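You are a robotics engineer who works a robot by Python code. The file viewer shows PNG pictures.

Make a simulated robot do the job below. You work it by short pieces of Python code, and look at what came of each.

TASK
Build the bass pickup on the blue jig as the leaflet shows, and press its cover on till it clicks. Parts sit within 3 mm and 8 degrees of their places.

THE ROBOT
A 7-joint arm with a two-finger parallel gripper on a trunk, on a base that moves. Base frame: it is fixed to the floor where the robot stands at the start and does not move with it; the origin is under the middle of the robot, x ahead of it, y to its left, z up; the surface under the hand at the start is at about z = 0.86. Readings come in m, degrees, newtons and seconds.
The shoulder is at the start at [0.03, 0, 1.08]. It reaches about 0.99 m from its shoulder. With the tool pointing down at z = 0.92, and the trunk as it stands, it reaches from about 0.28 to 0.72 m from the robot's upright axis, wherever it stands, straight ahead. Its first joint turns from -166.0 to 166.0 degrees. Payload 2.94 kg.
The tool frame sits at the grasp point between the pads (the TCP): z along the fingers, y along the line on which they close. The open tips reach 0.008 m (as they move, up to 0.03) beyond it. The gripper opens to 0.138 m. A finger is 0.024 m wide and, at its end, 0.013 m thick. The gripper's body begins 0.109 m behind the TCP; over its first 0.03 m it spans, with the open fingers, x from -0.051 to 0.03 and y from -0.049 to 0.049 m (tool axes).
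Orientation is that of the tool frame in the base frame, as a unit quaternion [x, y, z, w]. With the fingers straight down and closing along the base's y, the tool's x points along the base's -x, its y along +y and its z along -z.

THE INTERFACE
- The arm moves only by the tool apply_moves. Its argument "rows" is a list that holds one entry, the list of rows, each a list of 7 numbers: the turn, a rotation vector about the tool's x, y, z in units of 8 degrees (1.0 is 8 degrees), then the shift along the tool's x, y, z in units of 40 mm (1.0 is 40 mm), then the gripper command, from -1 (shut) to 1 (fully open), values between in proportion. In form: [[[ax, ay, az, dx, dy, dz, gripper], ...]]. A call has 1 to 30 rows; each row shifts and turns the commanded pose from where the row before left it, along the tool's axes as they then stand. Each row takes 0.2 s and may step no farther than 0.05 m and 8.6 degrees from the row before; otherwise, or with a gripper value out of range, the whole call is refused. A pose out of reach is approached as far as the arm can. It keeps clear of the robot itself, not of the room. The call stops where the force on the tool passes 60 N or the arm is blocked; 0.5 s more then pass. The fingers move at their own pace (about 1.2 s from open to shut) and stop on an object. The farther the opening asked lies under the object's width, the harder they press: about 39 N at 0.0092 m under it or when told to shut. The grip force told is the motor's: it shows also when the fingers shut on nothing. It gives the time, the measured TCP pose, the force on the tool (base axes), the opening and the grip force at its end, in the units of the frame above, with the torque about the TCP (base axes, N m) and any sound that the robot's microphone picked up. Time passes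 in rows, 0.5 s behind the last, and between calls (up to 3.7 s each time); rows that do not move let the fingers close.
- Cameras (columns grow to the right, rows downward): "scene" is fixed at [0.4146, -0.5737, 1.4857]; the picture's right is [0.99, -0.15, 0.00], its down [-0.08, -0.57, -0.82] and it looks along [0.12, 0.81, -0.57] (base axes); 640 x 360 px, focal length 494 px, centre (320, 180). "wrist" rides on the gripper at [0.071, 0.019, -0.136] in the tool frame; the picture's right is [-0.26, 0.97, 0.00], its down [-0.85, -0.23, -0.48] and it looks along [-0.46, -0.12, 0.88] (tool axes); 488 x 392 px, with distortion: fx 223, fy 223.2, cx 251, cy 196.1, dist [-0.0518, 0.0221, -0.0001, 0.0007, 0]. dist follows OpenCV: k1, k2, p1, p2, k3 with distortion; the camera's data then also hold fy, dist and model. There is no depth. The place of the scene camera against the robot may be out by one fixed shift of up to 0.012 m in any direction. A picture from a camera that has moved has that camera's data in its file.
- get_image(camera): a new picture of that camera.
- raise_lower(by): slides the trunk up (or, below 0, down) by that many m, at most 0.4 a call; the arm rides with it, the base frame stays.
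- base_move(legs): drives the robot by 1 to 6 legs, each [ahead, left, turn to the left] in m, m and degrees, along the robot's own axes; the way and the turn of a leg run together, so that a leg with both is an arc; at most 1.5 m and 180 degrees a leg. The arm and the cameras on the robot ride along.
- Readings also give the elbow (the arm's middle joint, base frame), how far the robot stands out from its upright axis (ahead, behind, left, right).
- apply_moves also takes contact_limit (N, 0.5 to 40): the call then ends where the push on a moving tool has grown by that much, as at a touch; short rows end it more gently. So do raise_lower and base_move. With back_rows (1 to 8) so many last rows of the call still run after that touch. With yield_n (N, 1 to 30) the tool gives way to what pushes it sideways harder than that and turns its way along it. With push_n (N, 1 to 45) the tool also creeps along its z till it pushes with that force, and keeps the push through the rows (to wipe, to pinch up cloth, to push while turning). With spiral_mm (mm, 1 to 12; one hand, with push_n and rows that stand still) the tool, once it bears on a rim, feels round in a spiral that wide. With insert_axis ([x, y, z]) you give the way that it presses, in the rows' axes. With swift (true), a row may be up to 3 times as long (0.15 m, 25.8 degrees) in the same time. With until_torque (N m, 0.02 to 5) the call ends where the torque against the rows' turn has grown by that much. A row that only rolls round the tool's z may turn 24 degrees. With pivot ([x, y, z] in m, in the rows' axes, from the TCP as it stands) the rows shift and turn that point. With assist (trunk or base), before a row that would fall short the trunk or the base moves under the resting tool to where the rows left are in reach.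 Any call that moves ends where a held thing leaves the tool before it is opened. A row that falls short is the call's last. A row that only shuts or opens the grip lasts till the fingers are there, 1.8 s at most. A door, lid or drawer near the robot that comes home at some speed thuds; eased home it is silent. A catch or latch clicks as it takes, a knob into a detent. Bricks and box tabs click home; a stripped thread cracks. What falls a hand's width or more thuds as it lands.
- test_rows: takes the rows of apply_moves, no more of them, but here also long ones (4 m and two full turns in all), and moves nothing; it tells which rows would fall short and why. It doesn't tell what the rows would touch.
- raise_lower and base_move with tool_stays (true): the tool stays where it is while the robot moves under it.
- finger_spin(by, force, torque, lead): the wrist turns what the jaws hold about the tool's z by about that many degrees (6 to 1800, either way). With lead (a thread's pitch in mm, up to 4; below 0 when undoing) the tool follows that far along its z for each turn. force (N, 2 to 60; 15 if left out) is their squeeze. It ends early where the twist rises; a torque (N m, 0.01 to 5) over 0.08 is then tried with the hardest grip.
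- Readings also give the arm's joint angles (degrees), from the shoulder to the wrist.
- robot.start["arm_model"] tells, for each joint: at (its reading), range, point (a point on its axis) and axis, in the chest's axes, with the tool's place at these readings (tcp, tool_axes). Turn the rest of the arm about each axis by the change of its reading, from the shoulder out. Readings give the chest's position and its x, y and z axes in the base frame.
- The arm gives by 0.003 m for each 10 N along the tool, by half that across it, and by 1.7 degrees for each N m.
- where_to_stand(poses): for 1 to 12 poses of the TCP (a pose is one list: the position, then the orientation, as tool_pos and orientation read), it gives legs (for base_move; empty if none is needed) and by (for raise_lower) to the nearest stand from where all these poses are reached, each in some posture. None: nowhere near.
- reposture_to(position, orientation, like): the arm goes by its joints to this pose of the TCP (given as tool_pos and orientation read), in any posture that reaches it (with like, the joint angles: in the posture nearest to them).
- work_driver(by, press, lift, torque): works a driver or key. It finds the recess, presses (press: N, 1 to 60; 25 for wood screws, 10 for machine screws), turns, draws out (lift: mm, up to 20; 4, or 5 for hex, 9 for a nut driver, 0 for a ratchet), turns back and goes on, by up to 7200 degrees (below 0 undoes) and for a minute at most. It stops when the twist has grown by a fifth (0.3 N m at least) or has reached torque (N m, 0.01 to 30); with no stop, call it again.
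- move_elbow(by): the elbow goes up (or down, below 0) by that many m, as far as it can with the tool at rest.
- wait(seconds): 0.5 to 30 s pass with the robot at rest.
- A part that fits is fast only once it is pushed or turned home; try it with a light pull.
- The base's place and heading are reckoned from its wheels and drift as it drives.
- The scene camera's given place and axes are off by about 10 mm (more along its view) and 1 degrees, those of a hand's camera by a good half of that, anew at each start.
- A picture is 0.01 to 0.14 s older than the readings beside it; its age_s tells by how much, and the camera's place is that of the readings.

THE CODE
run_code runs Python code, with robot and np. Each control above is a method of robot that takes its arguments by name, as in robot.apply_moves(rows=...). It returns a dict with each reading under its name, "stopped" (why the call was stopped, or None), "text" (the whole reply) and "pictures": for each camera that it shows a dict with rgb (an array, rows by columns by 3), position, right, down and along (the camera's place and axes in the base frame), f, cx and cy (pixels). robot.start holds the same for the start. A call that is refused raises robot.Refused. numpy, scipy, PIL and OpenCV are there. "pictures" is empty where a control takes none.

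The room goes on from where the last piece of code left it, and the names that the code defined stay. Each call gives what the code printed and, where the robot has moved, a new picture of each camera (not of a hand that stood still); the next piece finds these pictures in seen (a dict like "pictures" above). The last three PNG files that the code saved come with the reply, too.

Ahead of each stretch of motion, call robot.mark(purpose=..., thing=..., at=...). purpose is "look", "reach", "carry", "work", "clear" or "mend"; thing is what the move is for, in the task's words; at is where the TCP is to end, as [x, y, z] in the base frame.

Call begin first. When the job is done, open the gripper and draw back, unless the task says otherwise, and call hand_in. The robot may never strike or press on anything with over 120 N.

Request:
begin()

```text
The code runs in /workdir/runs/start0.
time_s: 0.0
tool_pos: [0.3409, 0.2655, 1.2073]
orientation: [-0.001, 1.0, 0.0, 0.0]
force: [0.0, -0.1, -1.0]
moment: [-0.01, 0.01, -0.02]
gripper_width: 0.138
gripper_force: 0.0
joint angles: [-38.4, 4.2, 2.2, 84.3, -0.2, 91.5, 40.6]
elbow: [0.0765, 0.0387, 1.4332]
trunk travel left (down, up): [-0.3, 0.154]
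robot x, y, heading: [0.0013, -0.0003, 0.2]
stands out: [0.392, 0.283, 0.358, 0.283]
chest position: [0.0001, 0.0005, 1.0788]
chest axes: [[1.0, 0.0, 0.0], [0.0, 1.0, 0.0], [0.0, 0.0, 1.0]]
at 0 s; pictures: scene, wrist
```

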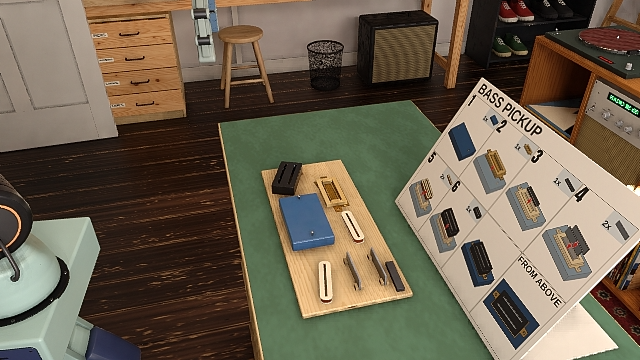

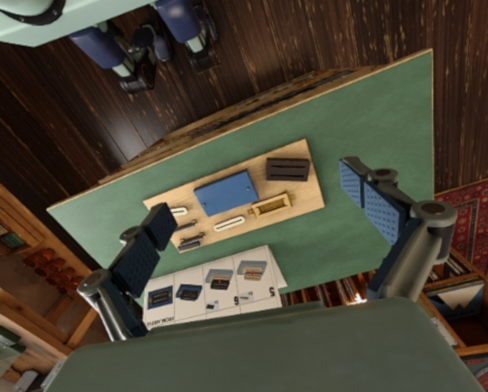

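```python
from PIL import Image
import cv2
s=robot.start
print(s.keys())
print(s['arm_model'])
for k,v in s['pictures'].items():
    print(k,{a:(b if a!='rgb' else b.shape) for a,b in v.items()})
def crop(im,x0,y0,x1,y1,k,name):
    a=im[y0:y1,x0:x1]
    Image.fromarray(a).resize((a.shape[1]*k,a.shape[0]*k),Image.BICUBIC).save(name)
sc=s['pictures']['scene']['rgb']
crop(sc,390,70,640,360,4,'a.png')
crop(sc,250,150,420,325,6,'b.png')
crop(s['pictures']['wrist']['rgb'],130,130,340,335,5,'c.png')
```

```text
dict_keys(['stopped', 'text', 'time_s', 'tool_pos', 'orientation', 'force', 'moment', 'gripper_width', 'gripper_force', 'joint angles', 'elbow', 'trunk travel left (down, up)', 'robot x, y, heading', 'stands out', 'chest position', 'chest axes', 'pictures', 'arm_model'])
{'at': [-38.41, 4.15, 2.19, 84.31, -0.16, 91.54, 40.59], 'range': [[-164.0, 164.0], [-84.0, 118.0], [-147.0, 147.0], [2.0, 147.0], [-164.0, 164.0], [-115.0, 115.0], [-172.0, 172.0]], 'point': [[0.03, 0.0, -0.14], [0.03, 0.0, 0.0], [0.0361, 0.0049, 0.1077], [0.0763, 0.0384, 0.3566], [0.1607, 0.1106, 0.3938], [0.3414, 0.2654, 0.4002], [0.3414, 0.2654, 0.3302]], 'axis': [[0.0, 0.0, -1.0], [-0.6213, 0.7836, 0.0], [0.0567, 0.045, 0.9974], [-0.6507, 0.7593, 0.0028], [0.7591, 0.6504, 0.0269], [-0.6506, 0.7594, -0.0001], [0.0001, 0.0, -1.0]], 'slides': [False, False, False, False, False, False, False], 'tcp': [0.3414, 0.2654, 0.1282], 'tool_axes': [[-1.0, -0.0001, -0.0001], [-0.0001, 1.0, 0.0], [0.0001, 0.0, -1.0]]}
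scene {'position': array([ 0.4146, -0.5737,  1.4857]), 'right': array([ 0.9892, -0.1466,  0.    ]), 'down': array([-0.0839, -0.5659, -0.8202]), 'along': array([ 0.1203,  0.8114, -0.5721]), 'f': 494.5, 'cx': 320.0, 'cy': 180.0, 'age_s': 0.08, 'rgb': (360, 640, 3)}
wrist {'position': array([0.2701, 0.285 , 1.3445]), 'right': array([2.631e-01, 9.648e-01, 2.000e-04]), 'down': array([ 0.849 , -0.2317,  0.4748]), 'along': array([ 0.4581, -0.1248, -0.88  ]), 'f': 223.0, 'cx': 251.0, 'cy': 196.1, 'fy': 223.2, 'dist': array([-0.0518,  0.0221, -0.0001,  0.0007,  0.    ]), 'model': 'radial', 'age_s': 0.026, 'rgb': (392, 488, 3)}
at 0 s; pictures: a.png, b.png, c.png
```

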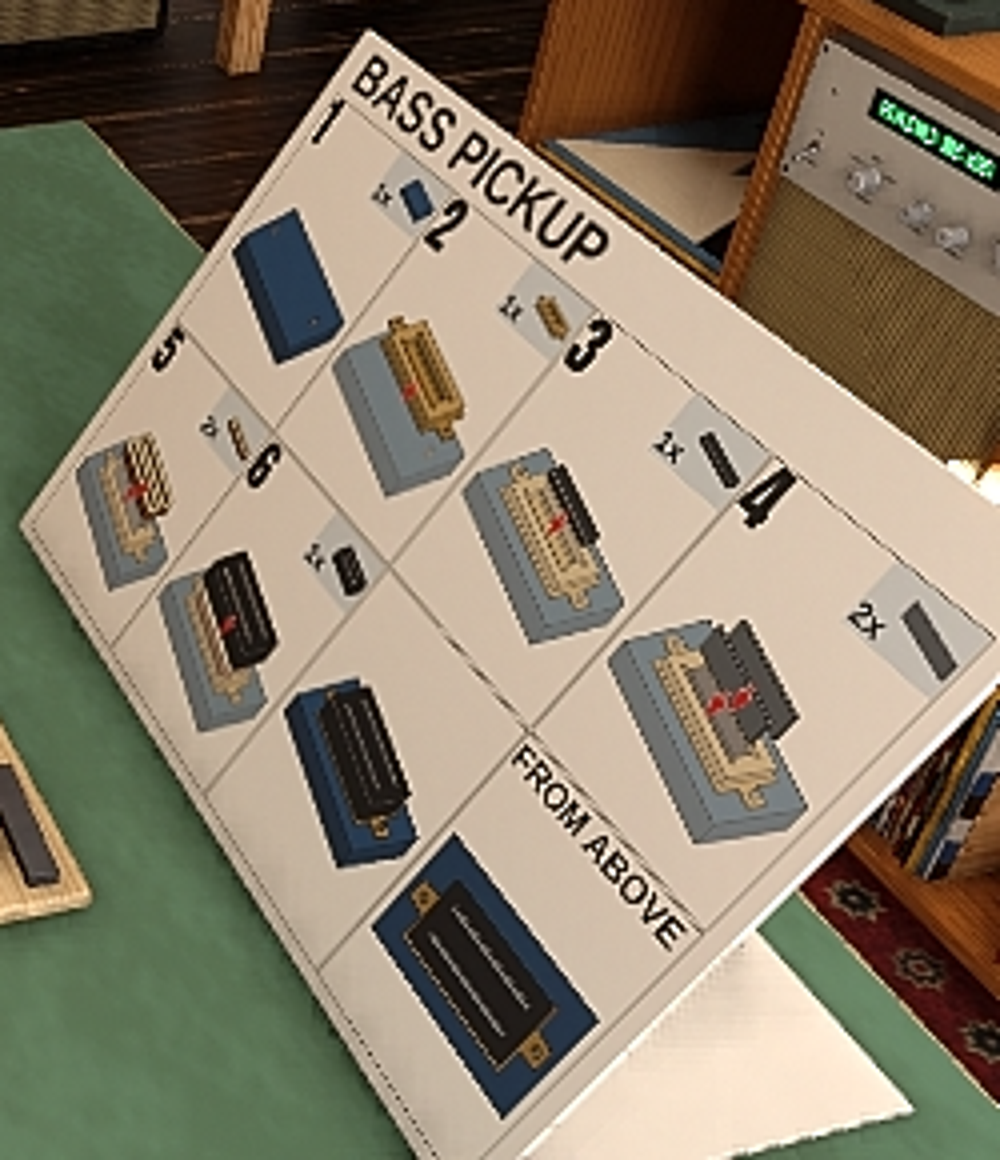

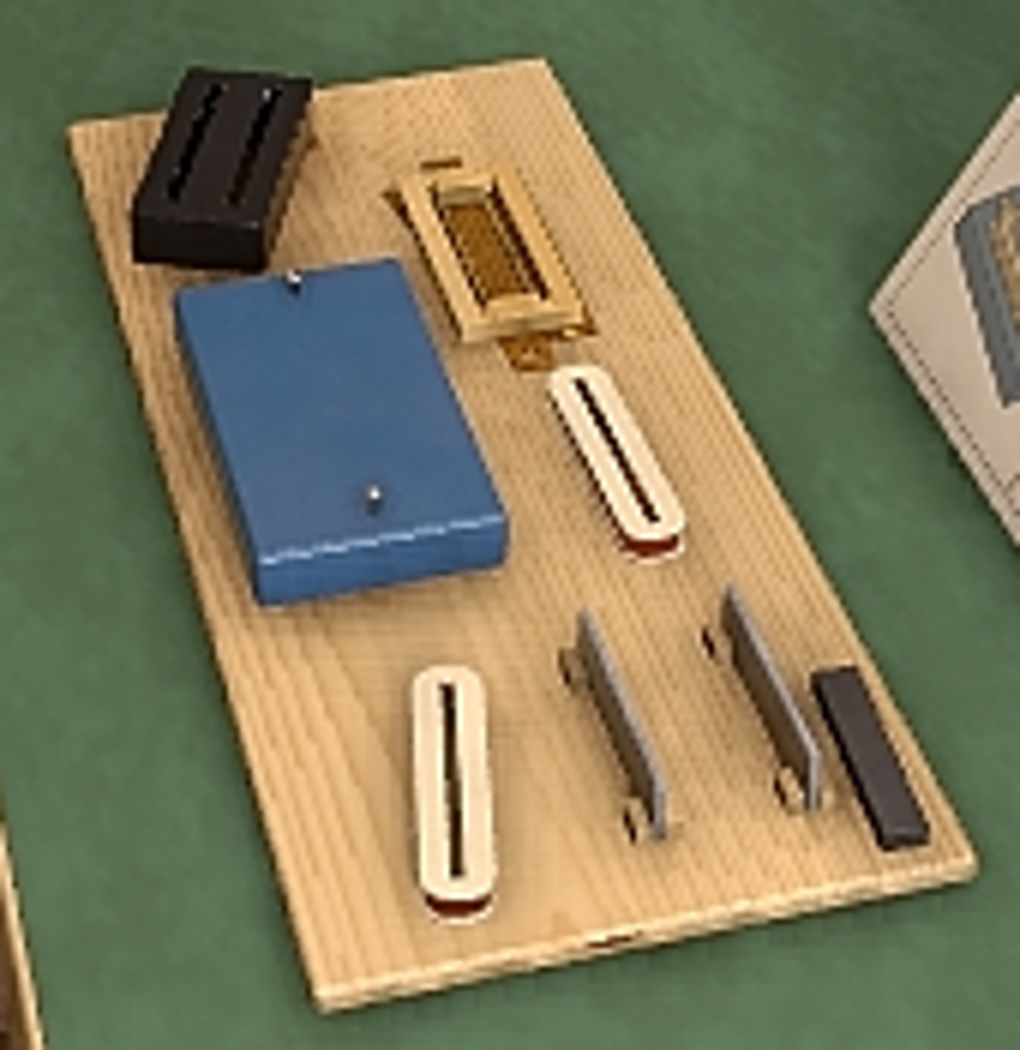

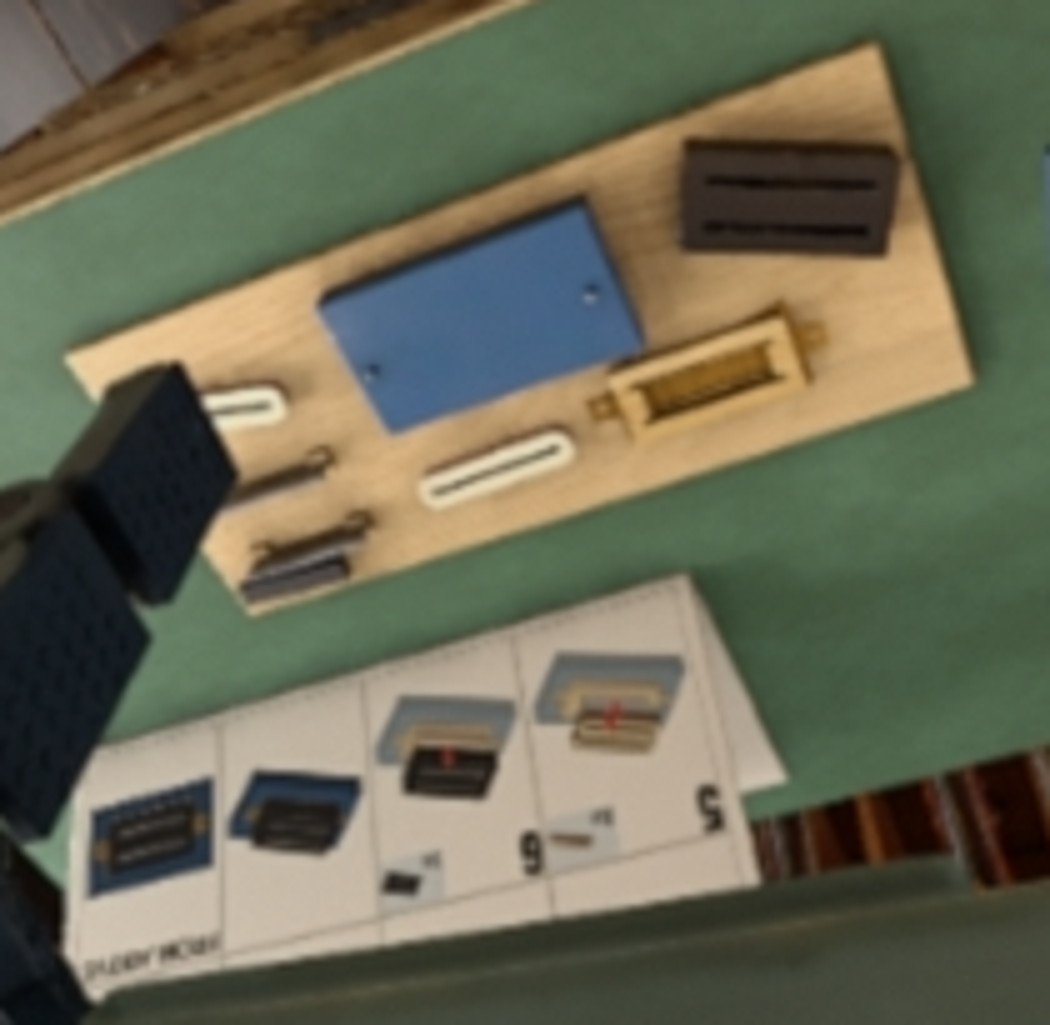

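```python
def avg(cam,n=8):
    ps=[robot.get_image(camera=cam)['pictures'][cam] for i in range(n)]
    p=dict(ps[-1]); p['rgb']=np.mean([q['rgb'].astype(float) for q in ps],0).round().astype(np.uint8)
    p['sd']=np.std([q['rgb'].astype(float) for q in ps],0).mean()
    return p
S0=avg('scene'); W0=avg('wrist')
print(S0['sd'],W0['sd'])
src=np.float32([[482,77.5],[657,207],[508,378],[395,201]])
# leaflet lines
src=np.float32([[482.3,77.5],[395,201.5],[469.5,312],[583,184.5]])
dst=np.float32([[20,20],[20,920],[1070,920],[1070,140]])
src=np.float32([[475,95],[398,201],[469.5,312],[583,184.5]])
dst=np.float32([[20,140],[20,920],[1070,920],[1070,140]])
H=cv2.getPerspectiveTransform(src,dst)
Image.fromarray(cv2.warpPerspective(S0['rgb'],H,(1500,960),flags=cv2.INTER_CUBIC)).save('a.png')
crop(S0['rgb'],255,150,375,260,9,'b.png')
crop(S0['rgb'],300,235,420,325,9,'c.png')
```

```text
0.6890098461467244 2.6946846418556953
at 0 s; pictures: a.png, b.png, c.png
```

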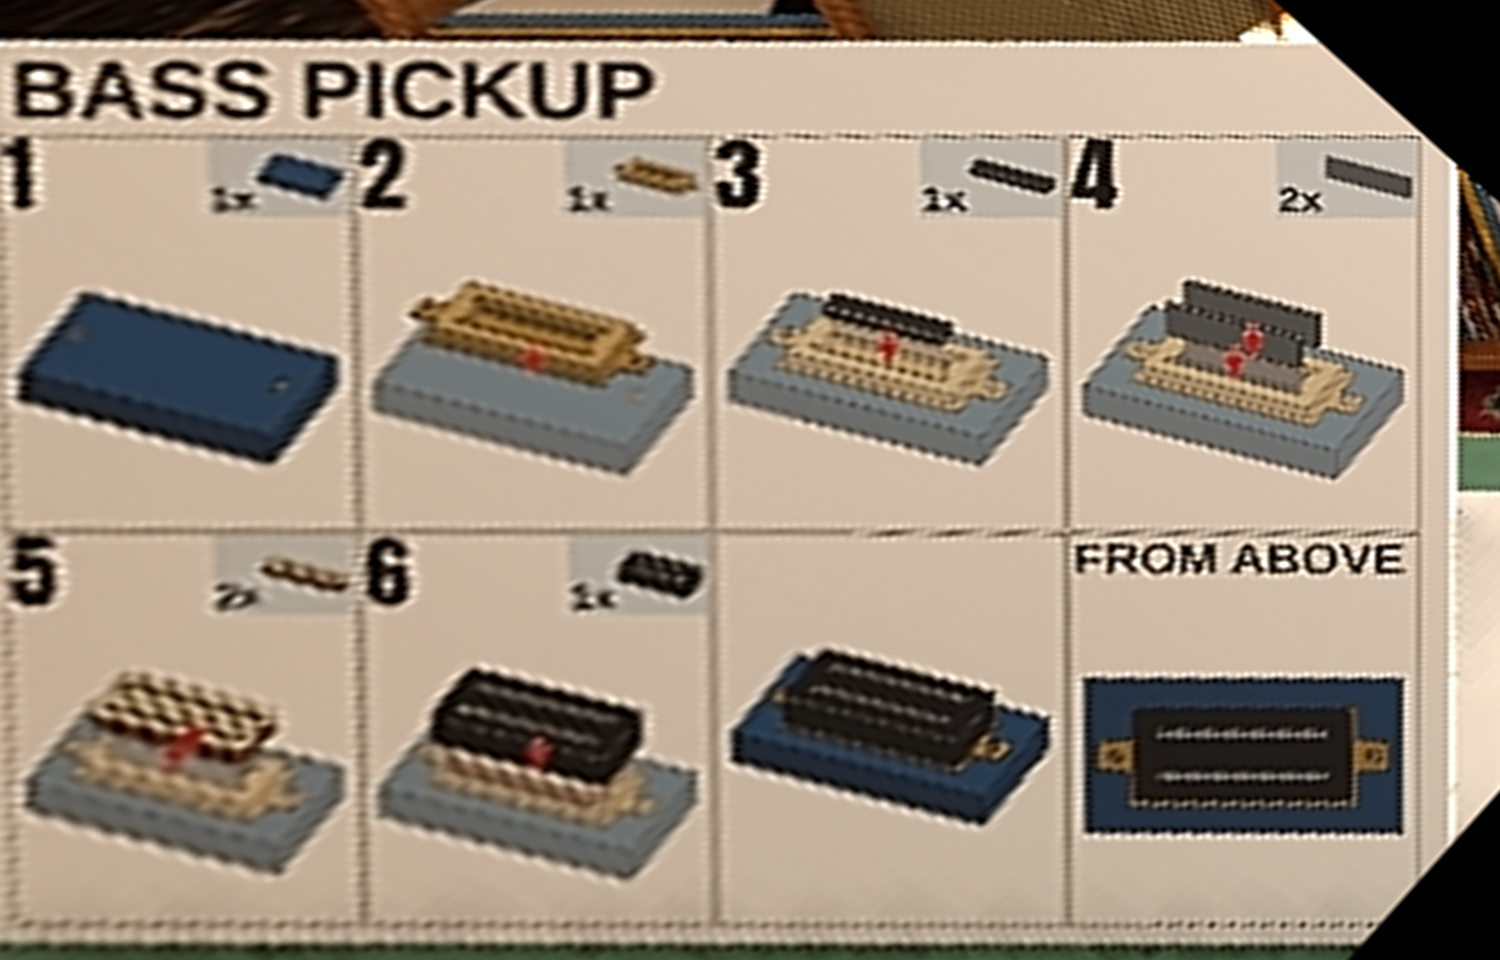

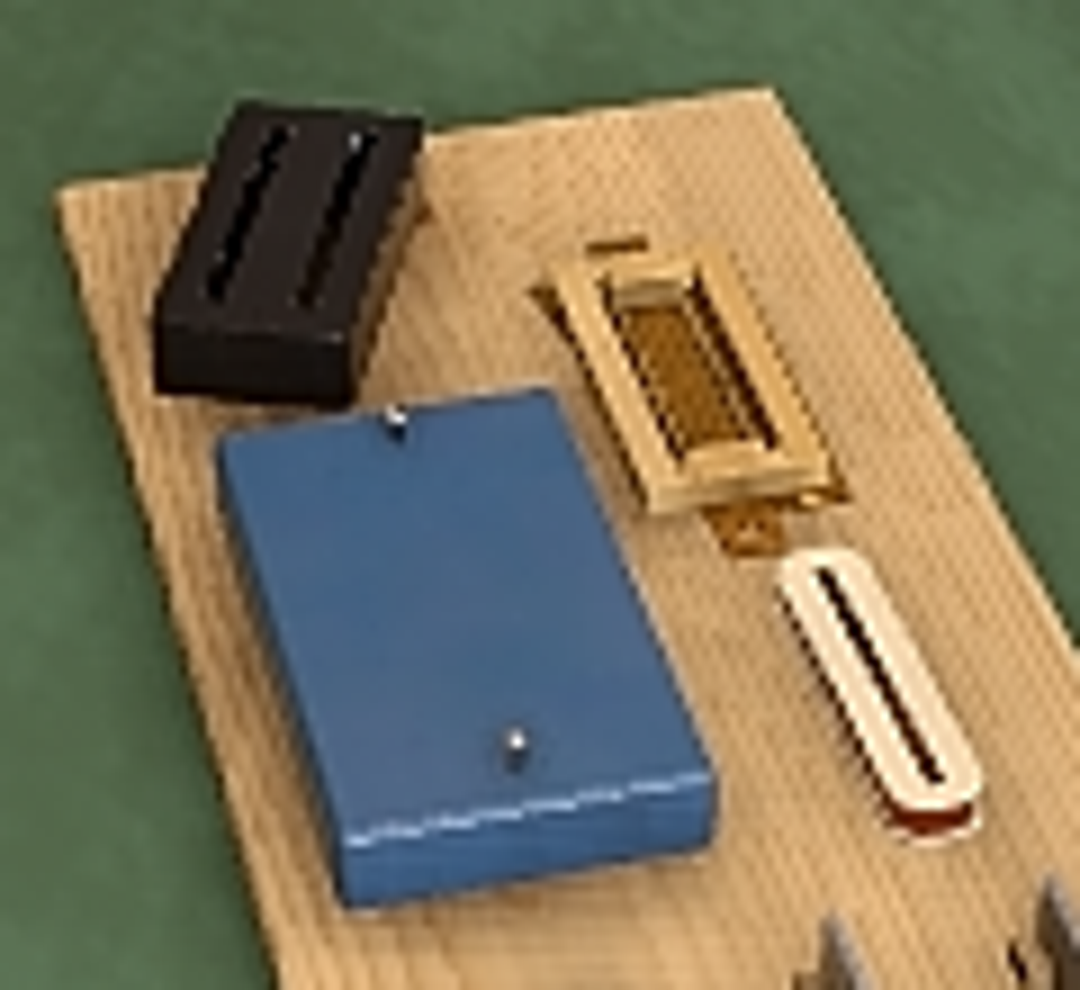

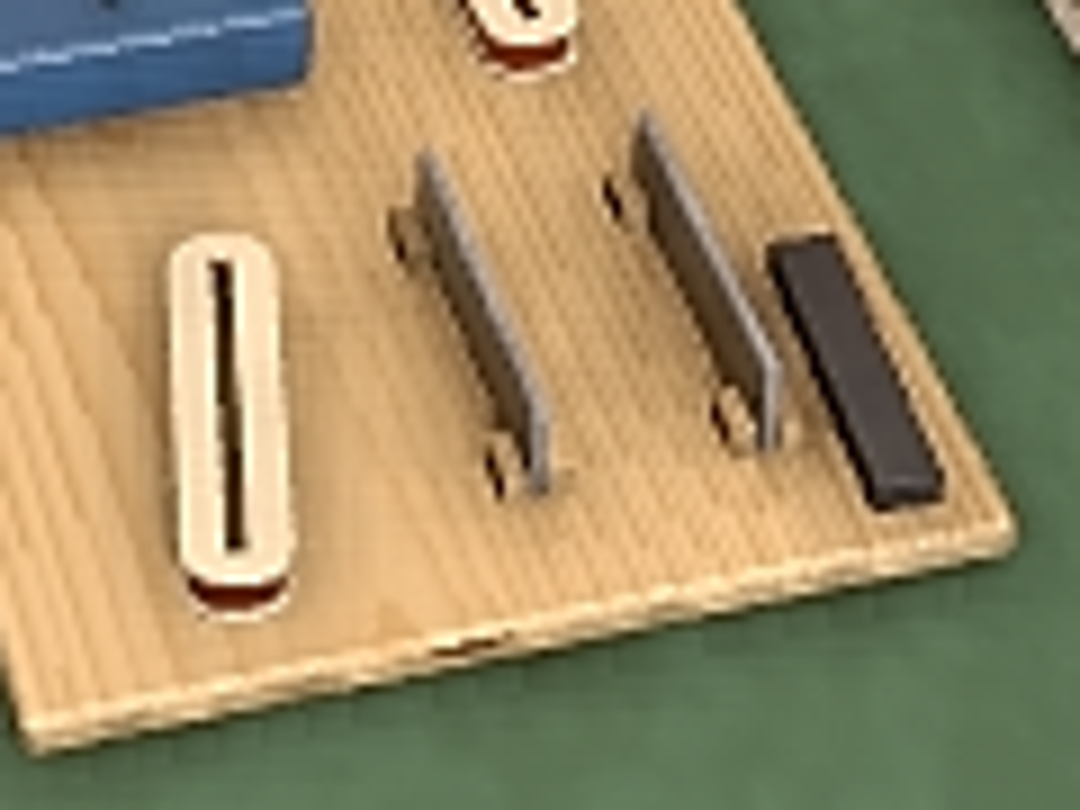

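```python
from scipy.spatial.transform import Rotation as Rot
from scipy.optimize import least_squares
np.set_printoptions(precision=4,suppress=True,linewidth=160)
def Kof(p): return np.array([[p['f'],0,p['cx']],[0,p.get('fy',p['f']),p['cy']],[0,0,1.]])
def Rof(p): return np.array([p['right'],p['down'],p['along']]).T
def ray(p,uv):
    d=p.get('dist',np.zeros(5))
    n=cv2.undistortPointsIter(np.array([[uv]],float),Kof(p),np.array(d,float),None,None,(3,50,1e-9))[0,0]
    v=Rof(p)@np.array([n[0],n[1],1]); return np.array(p['position']),v/np.linalg.norm(v)
def onz(p,uv,z):
    o,v=ray(p,uv); return o+v*(z-o[2])/v[2]
def proj(p,X):
    X=np.atleast_2d(X); c=(X-p['position'])@Rof(p)
    x=c[:,0]/c[:,2]; y=c[:,1]/c[:,2]
    k1,k2,p1,p2,k3=p.get('dist',np.zeros(5)); r2=x*x+y*y
    g=1+k1*r2+k2*r2*r2+k3*r2**3
    xd=x*g+2*p1*x*y+p2*(r2+2*x*x); yd=y*g+p1*(r2+2*y*y)+2*p2*x*y
    return np.c_[xd*p['f']+p['cx'],yd*p.get('fy',p['f'])+p['cy']]
def tri(obs):
    A=np.zeros((3,3));b=np.zeros(3)
    for p,uv in obs:
        o,v=ray(p,uv); M=np.eye(3)-np.outer(v,v); A+=M;b+=M@o
    X=np.linalg.solve(A,b)
    return X,[np.round(proj(p,X)[0]-uv,1) for p,uv in obs]
sb=lambda x,y:(250+(x+.5)/6-.5,150+(y+.5)/6-.5)
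wc=lambda x,y:(130+(x+.5)/5-.5,130+(y+.5)/5-.5)
P={'b_nearL':((68,128),(878,42)),'b_farL':((545,60),(973,381)),'b_nearR':((318,998),(66,355)),'b_farR':((975,858),(251,612)),
'pinL':((293,278),(591,294)),'pinR':((374,494),(372,373)),'j_nL':((177,294),(586,203)),'j_fL':((396,260),(643,345)),'j_fR':((505,515),(393,433)),'j_nR':((257,560),(321,307)),
'c_nL':((192,68),(898,152)),'c_fL':((312,80),(887,254)),'c_fR':((264,225),(684,250)),'c_nR':((135,212),(686,148))}
for k,(a,b) in P.items(): print(k,*tri([(S0,sb(*a)),(W0,wc(*b))]))
```

```text
b_nearL [0.4169 0.3684 0.8596] [array([-0.7,  0.4]), array([0.4, 0.8])]
b_farL [0.6037 0.39   0.8575] [array([-1. ,  0.9]), array([0.6, 1.1])]
b_nearR [ 0.4638 -0.0528  0.8573] [array([ 0.1, -0. ]), array([-0., -0.])]
b_farR [ 0.6492 -0.0321  0.8571] [array([-0.8,  0.6]), array([0.2, 0.6])]
pinL [0.4869 0.2192 0.8912] [array([-0.7,  0.4]), array([0.3, 0.7])]
pinR [0.4996 0.1077 0.8905] [array([-0.6,  0.3]), array([0.2, 0.5])]
j_nL [0.4478 0.228  0.8821] [array([-1. ,  0.5]), array([0.4, 0.9])]
j_fL [0.5235 0.2346 0.8832] [array([-0.8,  0.6]), array([0.4, 0.8])]
j_fR [0.5392 0.1019 0.8818] [array([-0.6,  0.4]), array([0.2, 0.5])]
j_nR [0.463  0.0938 0.8816] [array([-0.1,  0. ]), array([0. , 0.1])]
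c_nL [0.4627 0.3663 0.882 ] [array([-1.6,  1. ]), array([0.8, 1.8])]
c_fL [0.5084 0.3539 0.8812] [array([-0.9,  0.6]), array([0.5, 1. ])]
c_fR [0.4814 0.2646 0.8813] [array([-0.7,  0.5]), array([0.4, 0.7])]
c_nR [0.4359 0.277  0.8821] [array([-1.5,  0.7]), array([0.7, 1.5])]
at 0 s; pictures: none, as the robot has not moved
```

```python
def ortho(p,z,c=(0.53,0.165),ext=(0.26,0.48),res=0.0004,ang=0,interp=cv2.INTER_CUBIC):
    # image up = +x', image left = +y'
    H=int(round(ext[0]/res));W=int(round(ext[1]/res))
    vv,uu=np.mgrid[0:H,0:W]
    a=-(vv-(H-1)/2)*res; b=-(uu-(W-1)/2)*res
    ca,sa=np.cos(np.radians(ang)),np.sin(np.radians(ang))
    X=np.c_[(c[0]+ca*a-sa*b).ravel(),(c[1]+sa*a+ca*b).ravel(),np.full(H*W,z)]
    uv=proj(p,X).reshape(H,W,2).astype(np.float32)
    return cv2.remap(p['rgb'],uv[...,0],uv[...,1],interp)
Image.fromarray(np.vstack([ortho(S0,0.866),ortho(W0,0.866)])).save('a.png')
s1=lambda x,y:(255+(x+.5)/9-.5,150+(y+.5)/9-.5)
s2=lambda x,y:(300+(x+.5)/9-.5,235+(y+.5)/9-.5)
for n,pts,z in [('plate top',[s1(553,268),s1(715,245),s1(830,462),s1(652,492)],0.868),('plate hole',[s1(750,535)],0.86),
 ('bobA slot',[s1(824,568),s1(936,782)],0.870),('bobB slot',[s2(219,262),s2(237,548)],0.870),
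 ('blade1 top',[s2(427,150),s2(541,410)],0.882),('blade1 bot',[s2(540,492)],0.858),('blade2 top',[s2(646,113),s2(773,368)],0.882),('blade2 bot',[s2(769,450)],0.858),
 ('mag',[s2(772,243),s2(835,235),s2(943,477),s2(876,487)],0.864),('mag bot',[s2(876,508),s2(940,498)],0.858)]:
    print(n,[onz(S0,q,z) for q in pts])
```

```text
plate top [array([0.5362, 0.3062, 0.868 ]), array([0.5768, 0.3101, 0.868 ]), array([0.588 , 0.2199, 0.868 ]), array([0.5459, 0.2148, 0.868 ])]
plate hole [array([0.5671, 0.2061, 0.86  ])]
bobA slot [array([0.5788, 0.1796, 0.87  ]), array([0.5883, 0.1064, 0.87  ])]
bobB slot [array([0.5132, 0.0451, 0.87  ]), array([ 0.5053, -0.0274,  0.87  ])]
blade1 top [array([0.5565, 0.0577, 0.882 ]), array([ 0.564 , -0.0134,  0.882 ])]
blade1 bot [array([ 0.5653, -0.0115,  0.858 ])]
blade2 top [array([0.6015, 0.0618, 0.882 ]), array([ 0.6089, -0.0094,  0.882 ])]
blade2 bot [array([ 0.6104, -0.0075,  0.858 ])]
mag [array([0.623 , 0.0404, 0.864 ]), array([0.6359, 0.0407, 0.864 ]), array([ 0.6389, -0.0242,  0.864 ]), array([ 0.6259, -0.0248,  0.864 ])]
mag bot [array([ 0.6265, -0.0245,  0.858 ]), array([ 0.639 , -0.0239,  0.858 ])]
at 0 s; pictures: a.png
```

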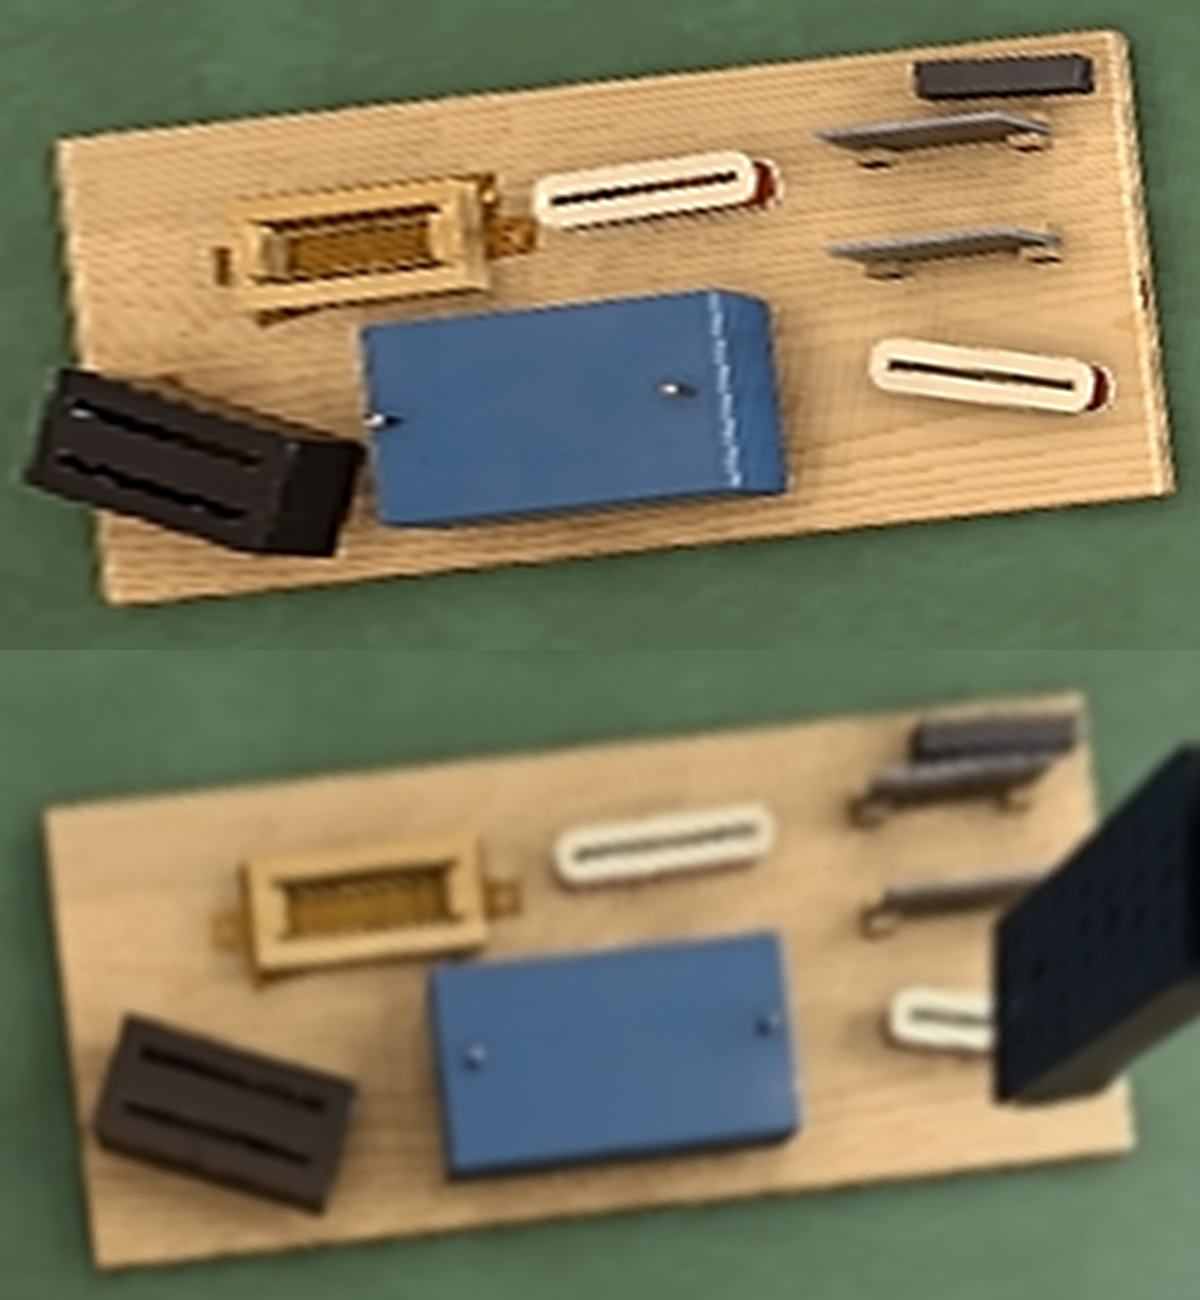

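```python
def Rtool(phi):
    # fingers down; tool y (closing line) points at heading phi (deg) from base x; tool x at phi+90
    a=np.radians(phi); y=np.array([np.cos(a),np.sin(a),0]); z=np.array([0,0,-1.]); x=np.cross(y,z)
    return Rot.from_matrix(np.c_[x,y,z])
last=dict(robot.start)
def g_of(w): return float(np.clip(2*w/0.138-1,-1,1))
cur_w=0.138
def pose(r=None):
    r=r or last
    return np.array(r['tool_pos'],float),Rot.from_quat(r['orientation'])
def yaw_of(R):
    y=R.as_matrix()[:,1]; return np.degrees(np.arctan2(y[1],y[0]))
def mkrows(path,p0,R0):
    rows=[];p,R=p0,R0
    for q,Q,w in path:
        d=R.inv().apply(q-p)/0.04; a=np.degrees((R.inv()*Q).as_rotvec())/8
        rows.append([float(v) for v in (*a,*d,g_of(w))]); p,R=q,Q
    return rows
def seg(p0,R0,w0,p1,R1,w1,step=0.035,astep=7,n=None,ease=True):
    rv=(R0.inv()*R1).as_rotvec()
    if n is None:
        k=1.3 if ease else 1
        n=max(1,int(np.ceil(k*max(np.linalg.norm(p1-p0)/step,np.degrees(np.linalg.norm(rv))/astep))))
    out=[]
    for i in range(1,n+1):
        t=i/n
        if ease: t=0.5*t+0.5*(3*t*t-2*t**3)
        out.append((p0+(p1-p0)*t,R0*Rot.from_rotvec(rv*t),w0+(w1-w0)*t))
    return out
p0,R0=pose(); print(yaw_of(R0))
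path=seg(p0,R0,0.138,np.array([0.47,0.264,1.07]),Rtool(45),0.10)
path+=seg(*path[-1],np.array([0.562,0.263,0.95]),Rtool(6),0.07)
print(len(path))
r=robot.test_rows(rows=[mkrows(path,p0,R0)]); print(r)
for ph in (6,186):
  print(robot.where_to_stand(poses=[[*p,*Rtool(a+ph-6).as_quat()] for p,a in [((0.632,0.008,0.885),2),((0.472,0.315,0.89),-17),((0.493,0.164,0.91),6),((0.632,0.008,0.97),2)]])['text'])
```

```text
90.114591520829
17
{'stopped': None, 'text': 'every row is in reach', 'every row is in reach': '', 'pictures': {}}
legs: [[0.075, 0.0, 0.0]]
by: 0.0
legs: [[0.075, 0.0, 0.0]]
by: 0.0
at 0 s; pictures: scene, wrist
```

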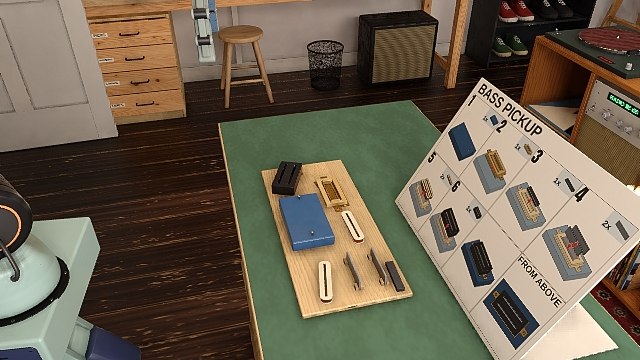

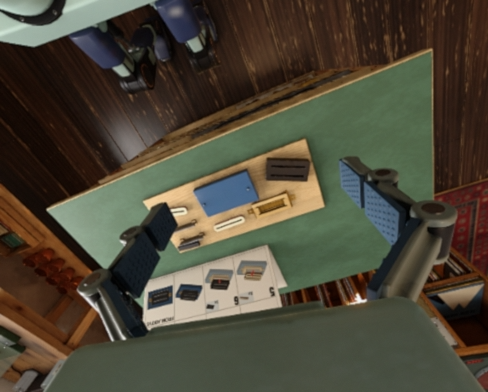

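```python
T=[((0.632,0.008,0.885),2),((0.472,0.315,0.89),-17),((0.493,0.164,0.91),6),((0.632,0.008,0.97),2),((0.562,0.263,0.885),6),((0.562,0.263,0.96),6),((0.605,0.026,0.98),6),((0.493,0.164,1.0),6),((0.472,0.315,0.97),-17)]
for p,a in T:
    print(p,a,robot.where_to_stand(poses=[[*p,*Rtool(a).as_quat()]])['text'].replace('\n',' '),'|',
      robot.test_rows(rows=[mkrows(seg(p0,R0,0.138,np.array(p),Rtool(a),0.07),p0,R0)])['text'])
```

```text
(0.632, 0.008, 0.885) 2 legs: [[0.075, 0.0, 0.0]] by: 0.0 | every row is in reach
(0.472, 0.315, 0.89) -17 legs: [] by: 0.0 | every row is in reach
(0.493, 0.164, 0.91) 6 legs: [] by: 0.0 | every row is in reach
(0.632, 0.008, 0.97) 2 legs: [[0.075, 0.0, 0.0]] by: 0.0 | every row is in reach
(0.562, 0.263, 0.885) 6 legs: [[0.075, 0.0, 0.0]] by: 0.0 | every row is in reach
(0.562, 0.263, 0.96) 6 legs: [[0.075, 0.0, 0.0]] by: 0.0 | every row is in reach
(0.605, 0.026, 0.98) 6 legs: [[0.075, 0.0, 0.0]] by: 0.0 | every row is in reach
(0.493, 0.164, 1.0) 6 legs: [] by: 0.0 | every row is in reach
(0.472, 0.315, 0.97) -17 legs: [] by: 0.0 | every row is in reach
at 0 s; pictures: scene, wrist
```

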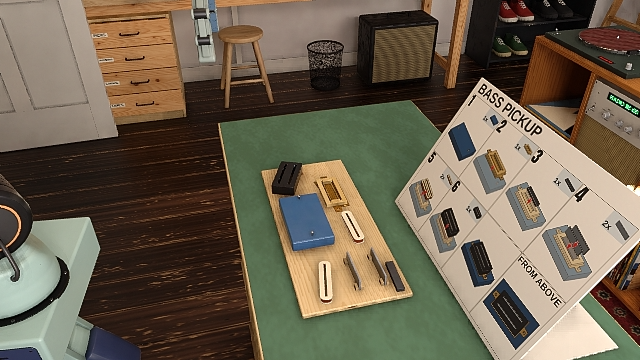

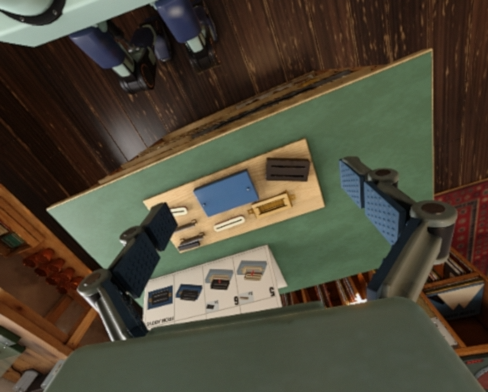

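```python
V={}
def show(r):
    p,R=pose(r); z=R.as_matrix()[:,2]
    print('pos',p,'yaw %.2f'%yaw_of(R),'tilt',np.degrees(z[:2]).round(2),'F',r['force'],'M',r['moment'],'w',r['gripper_width'],'gf',r['gripper_force'],'stop',r['stopped'],[ (k,r[k]) for k in r if 'sound' in k or 'hear' in k])
def run(path,start=None,**kw):
    global last,cur_w
    p,R=start or pose()
    r=robot.apply_moves(rows=[mkrows(path,p,R)],**kw); last=r; cur_w=path[-1][2]; show(r); return r
def snap(name,n=6,scene=True):
    w=avg('wrist',n); w['tp'],w['tR']=pose(); w['gw']=last['gripper_width']; V[name]=w
    if scene: w['scene']=avg('scene',2)
    return w
W0['tp'],W0['tR']=pose(robot.start); W0['gw']=0.138; W0['scene']=S0; V['0']=W0
robot.mark(purpose='reach',thing='brass base plate',at=[0.562,0.263,0.89])
r=run(seg(*pose(),0.138,np.array([0.48,0.264,1.04]),Rtool(40),0.11))
print(r['text'])
w=snap('1'); crop(w['rgb'],0,0,488,392,3,'a.png')
```

```text
pos [0.48   0.2643 1.0406] yaw 39.95 tilt [-0.2  -0.16] F [0.2, 0.3, -0.2] M [0.0, -0.03, 0.03] w 0.1099 gf 0.0 stop None []
time_s: 2.9
tool_pos: [0.48, 0.2643, 1.0406]
orientation: [0.423, 0.906, -0.002, -0.001]
force: [0.2, 0.3, -0.2]
moment: [0.0, -0.03, 0.03]
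gripper_width: 0.1099
gripper_force: 0.0
joint angles: [-34.7, 24.6, -6.0, 84.2, 2.7, 71.6, 78.5]
elbow: [0.1828, 0.0999, 1.3944]
joints allow a turn about the tool's z of: [100.0, -290.0]
trunk travel left (down, up): [-0.3, 0.154]
robot x, y, heading: [0.0013, -0.0003, 0.2]
stands out: [0.545, 0.283, 0.355, 0.283]
chest position: [0.0001, 0.0005, 1.0788]
chest axes: [[1.0, 0.0, 0.0], [0.0, 1.0, 0.0], [0.0, 0.0, 1.0]]
at 3 s; pictures: scene, wrist, a.png
```

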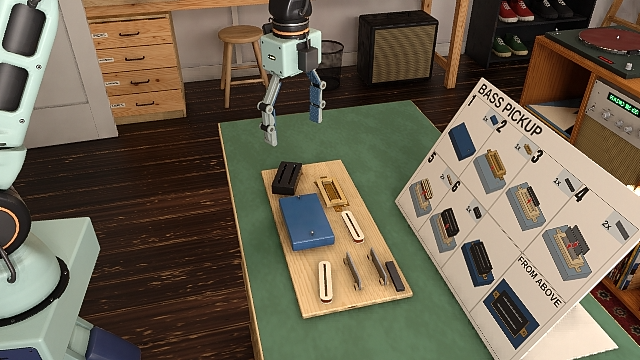

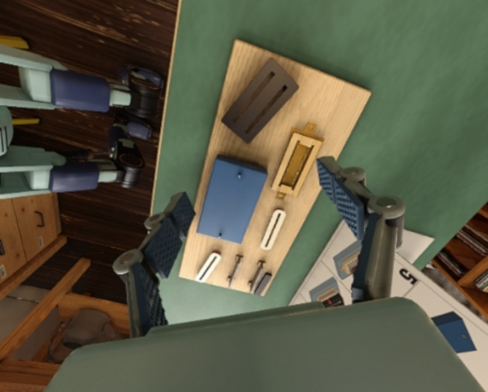

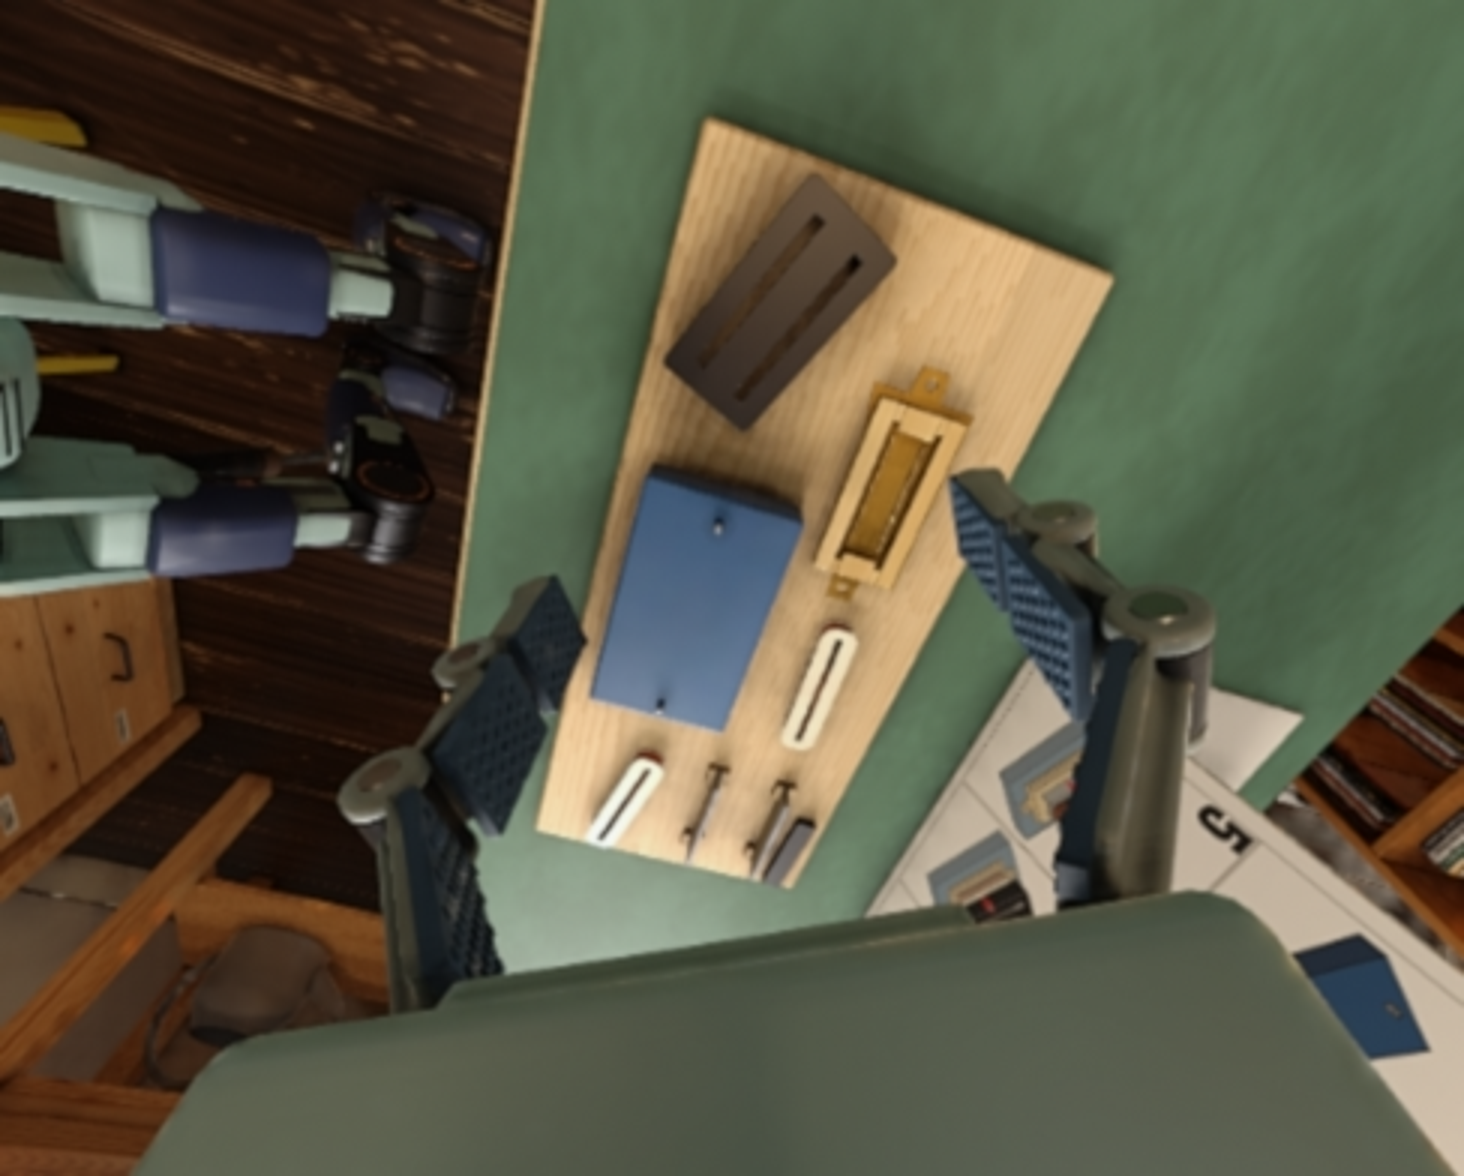

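```python
r=run(seg(*pose(),0.11,np.array([0.56,0.263,0.94]),Rtool(6),0.075))
w=snap('2'); crop(w['rgb'],100,50,420,330,4,'a.png'); crop(w['scene']['rgb'],260,90,400,250,7,'b.png')
```

```text
pos [0.5599 0.2604 0.9418] yaw 6.00 tilt [0.38 0.43] F [0.8, -1.1, 0.7] M [-0.02, 0.02, 0.02] w 0.0743 gf 0.1 stop None []
at 5 s; pictures: scene, wrist, a.png, b.png
```

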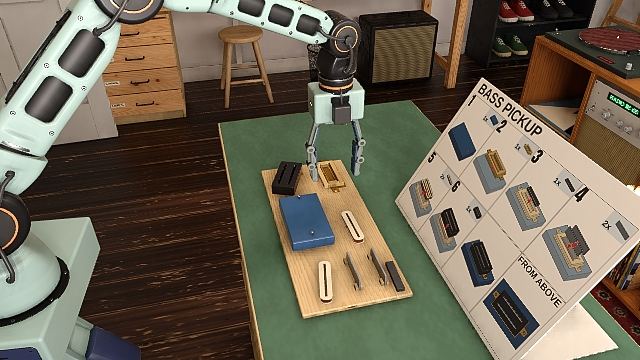

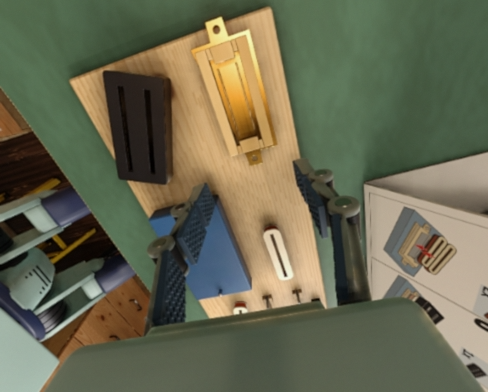

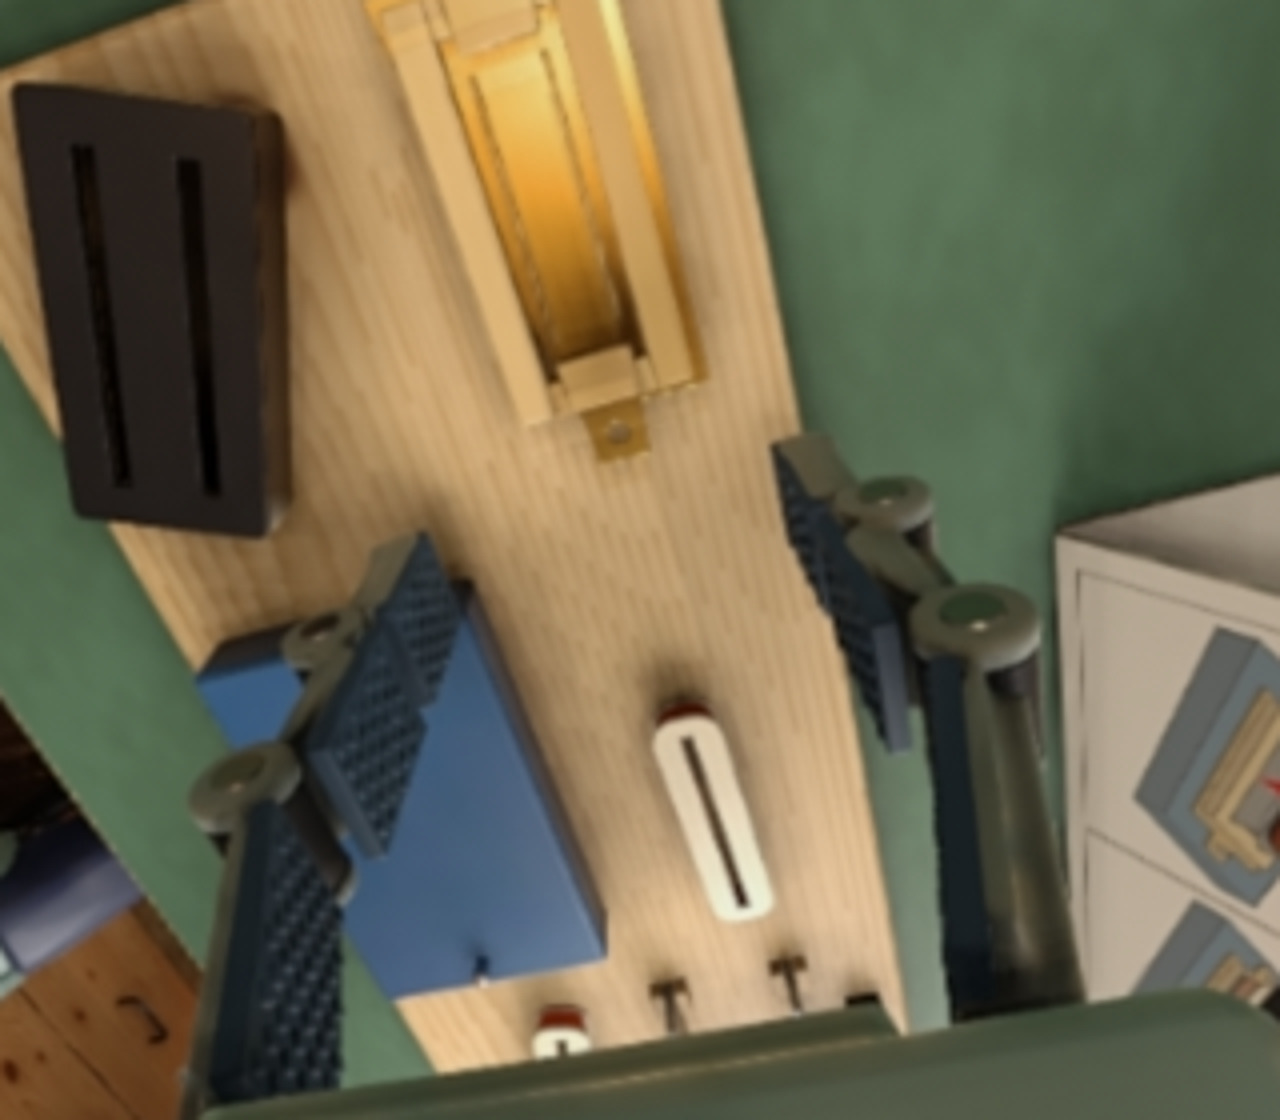

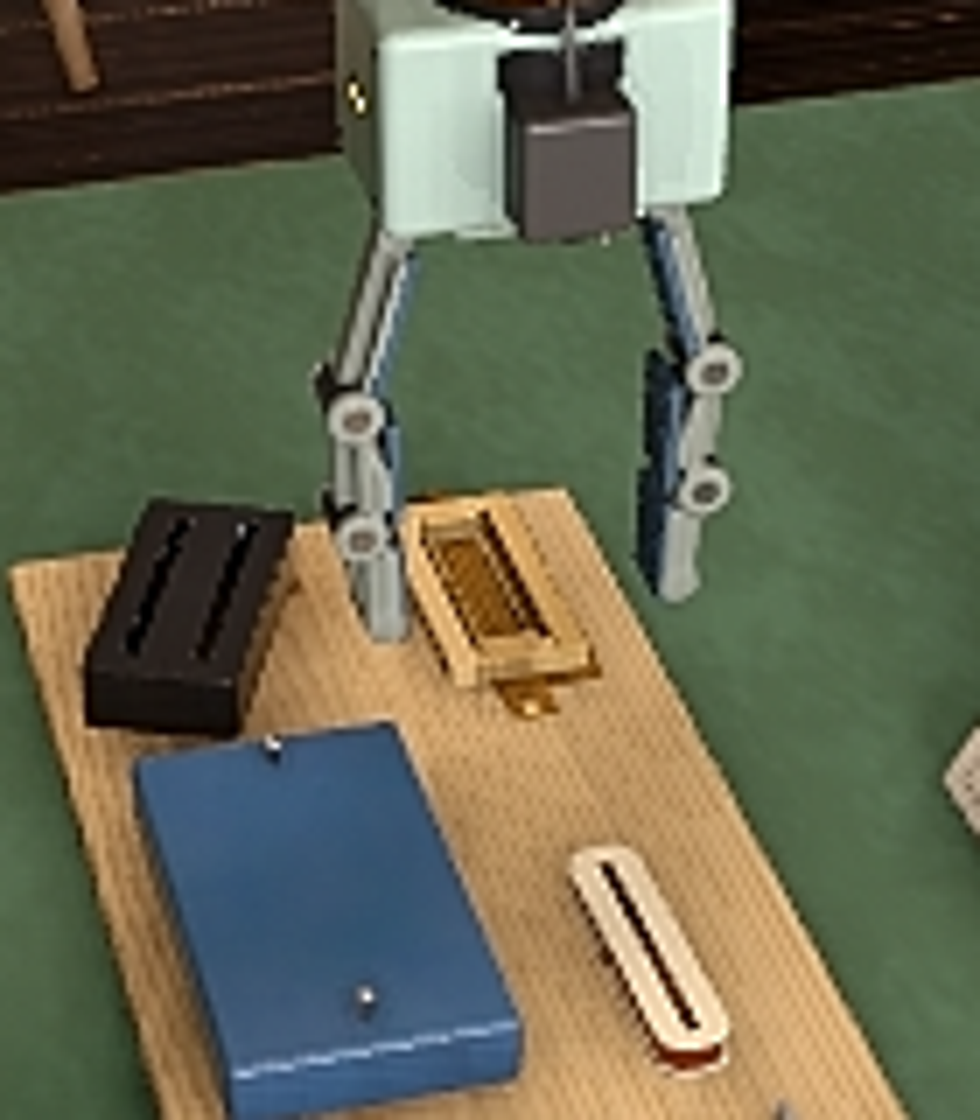

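```python
r=robot.get_image(camera='wrist'); print(r['text']); print(r.keys())
for k,w in V.items():
    print(k,w['tR'].inv().apply(w['position']-w['tp']), (w['tR'].inv().as_matrix()@Rof(w)).T.round(4).tolist())
crop(V['2']['rgb'],180,0,300,175,8,'a.png')
crop(V['1']['rgb'],255,110,335,210,12,'b.png')
```

```text
taken
dict_keys(['stopped', 'text', 'taken', 'pictures'])
0 [ 0.0708  0.0196 -0.1372] [[-0.265, 0.9643, -0.0002], [-0.8485, -0.2334, -0.4748], [-0.4578, -0.1257, 0.88]]
1 [ 0.0712  0.0192 -0.1374] [[-0.2637, 0.9646, -0.0019], [-0.8489, -0.233, -0.4746], [-0.4581, -0.1236, 0.8803]]
2 [ 0.0707  0.0203 -0.135 ] [[-0.2599, 0.9656, 0.0008], [-0.8485, -0.228, -0.4777], [-0.4611, -0.1249, 0.8785]]
at 5 s; pictures: a.png, b.png
```

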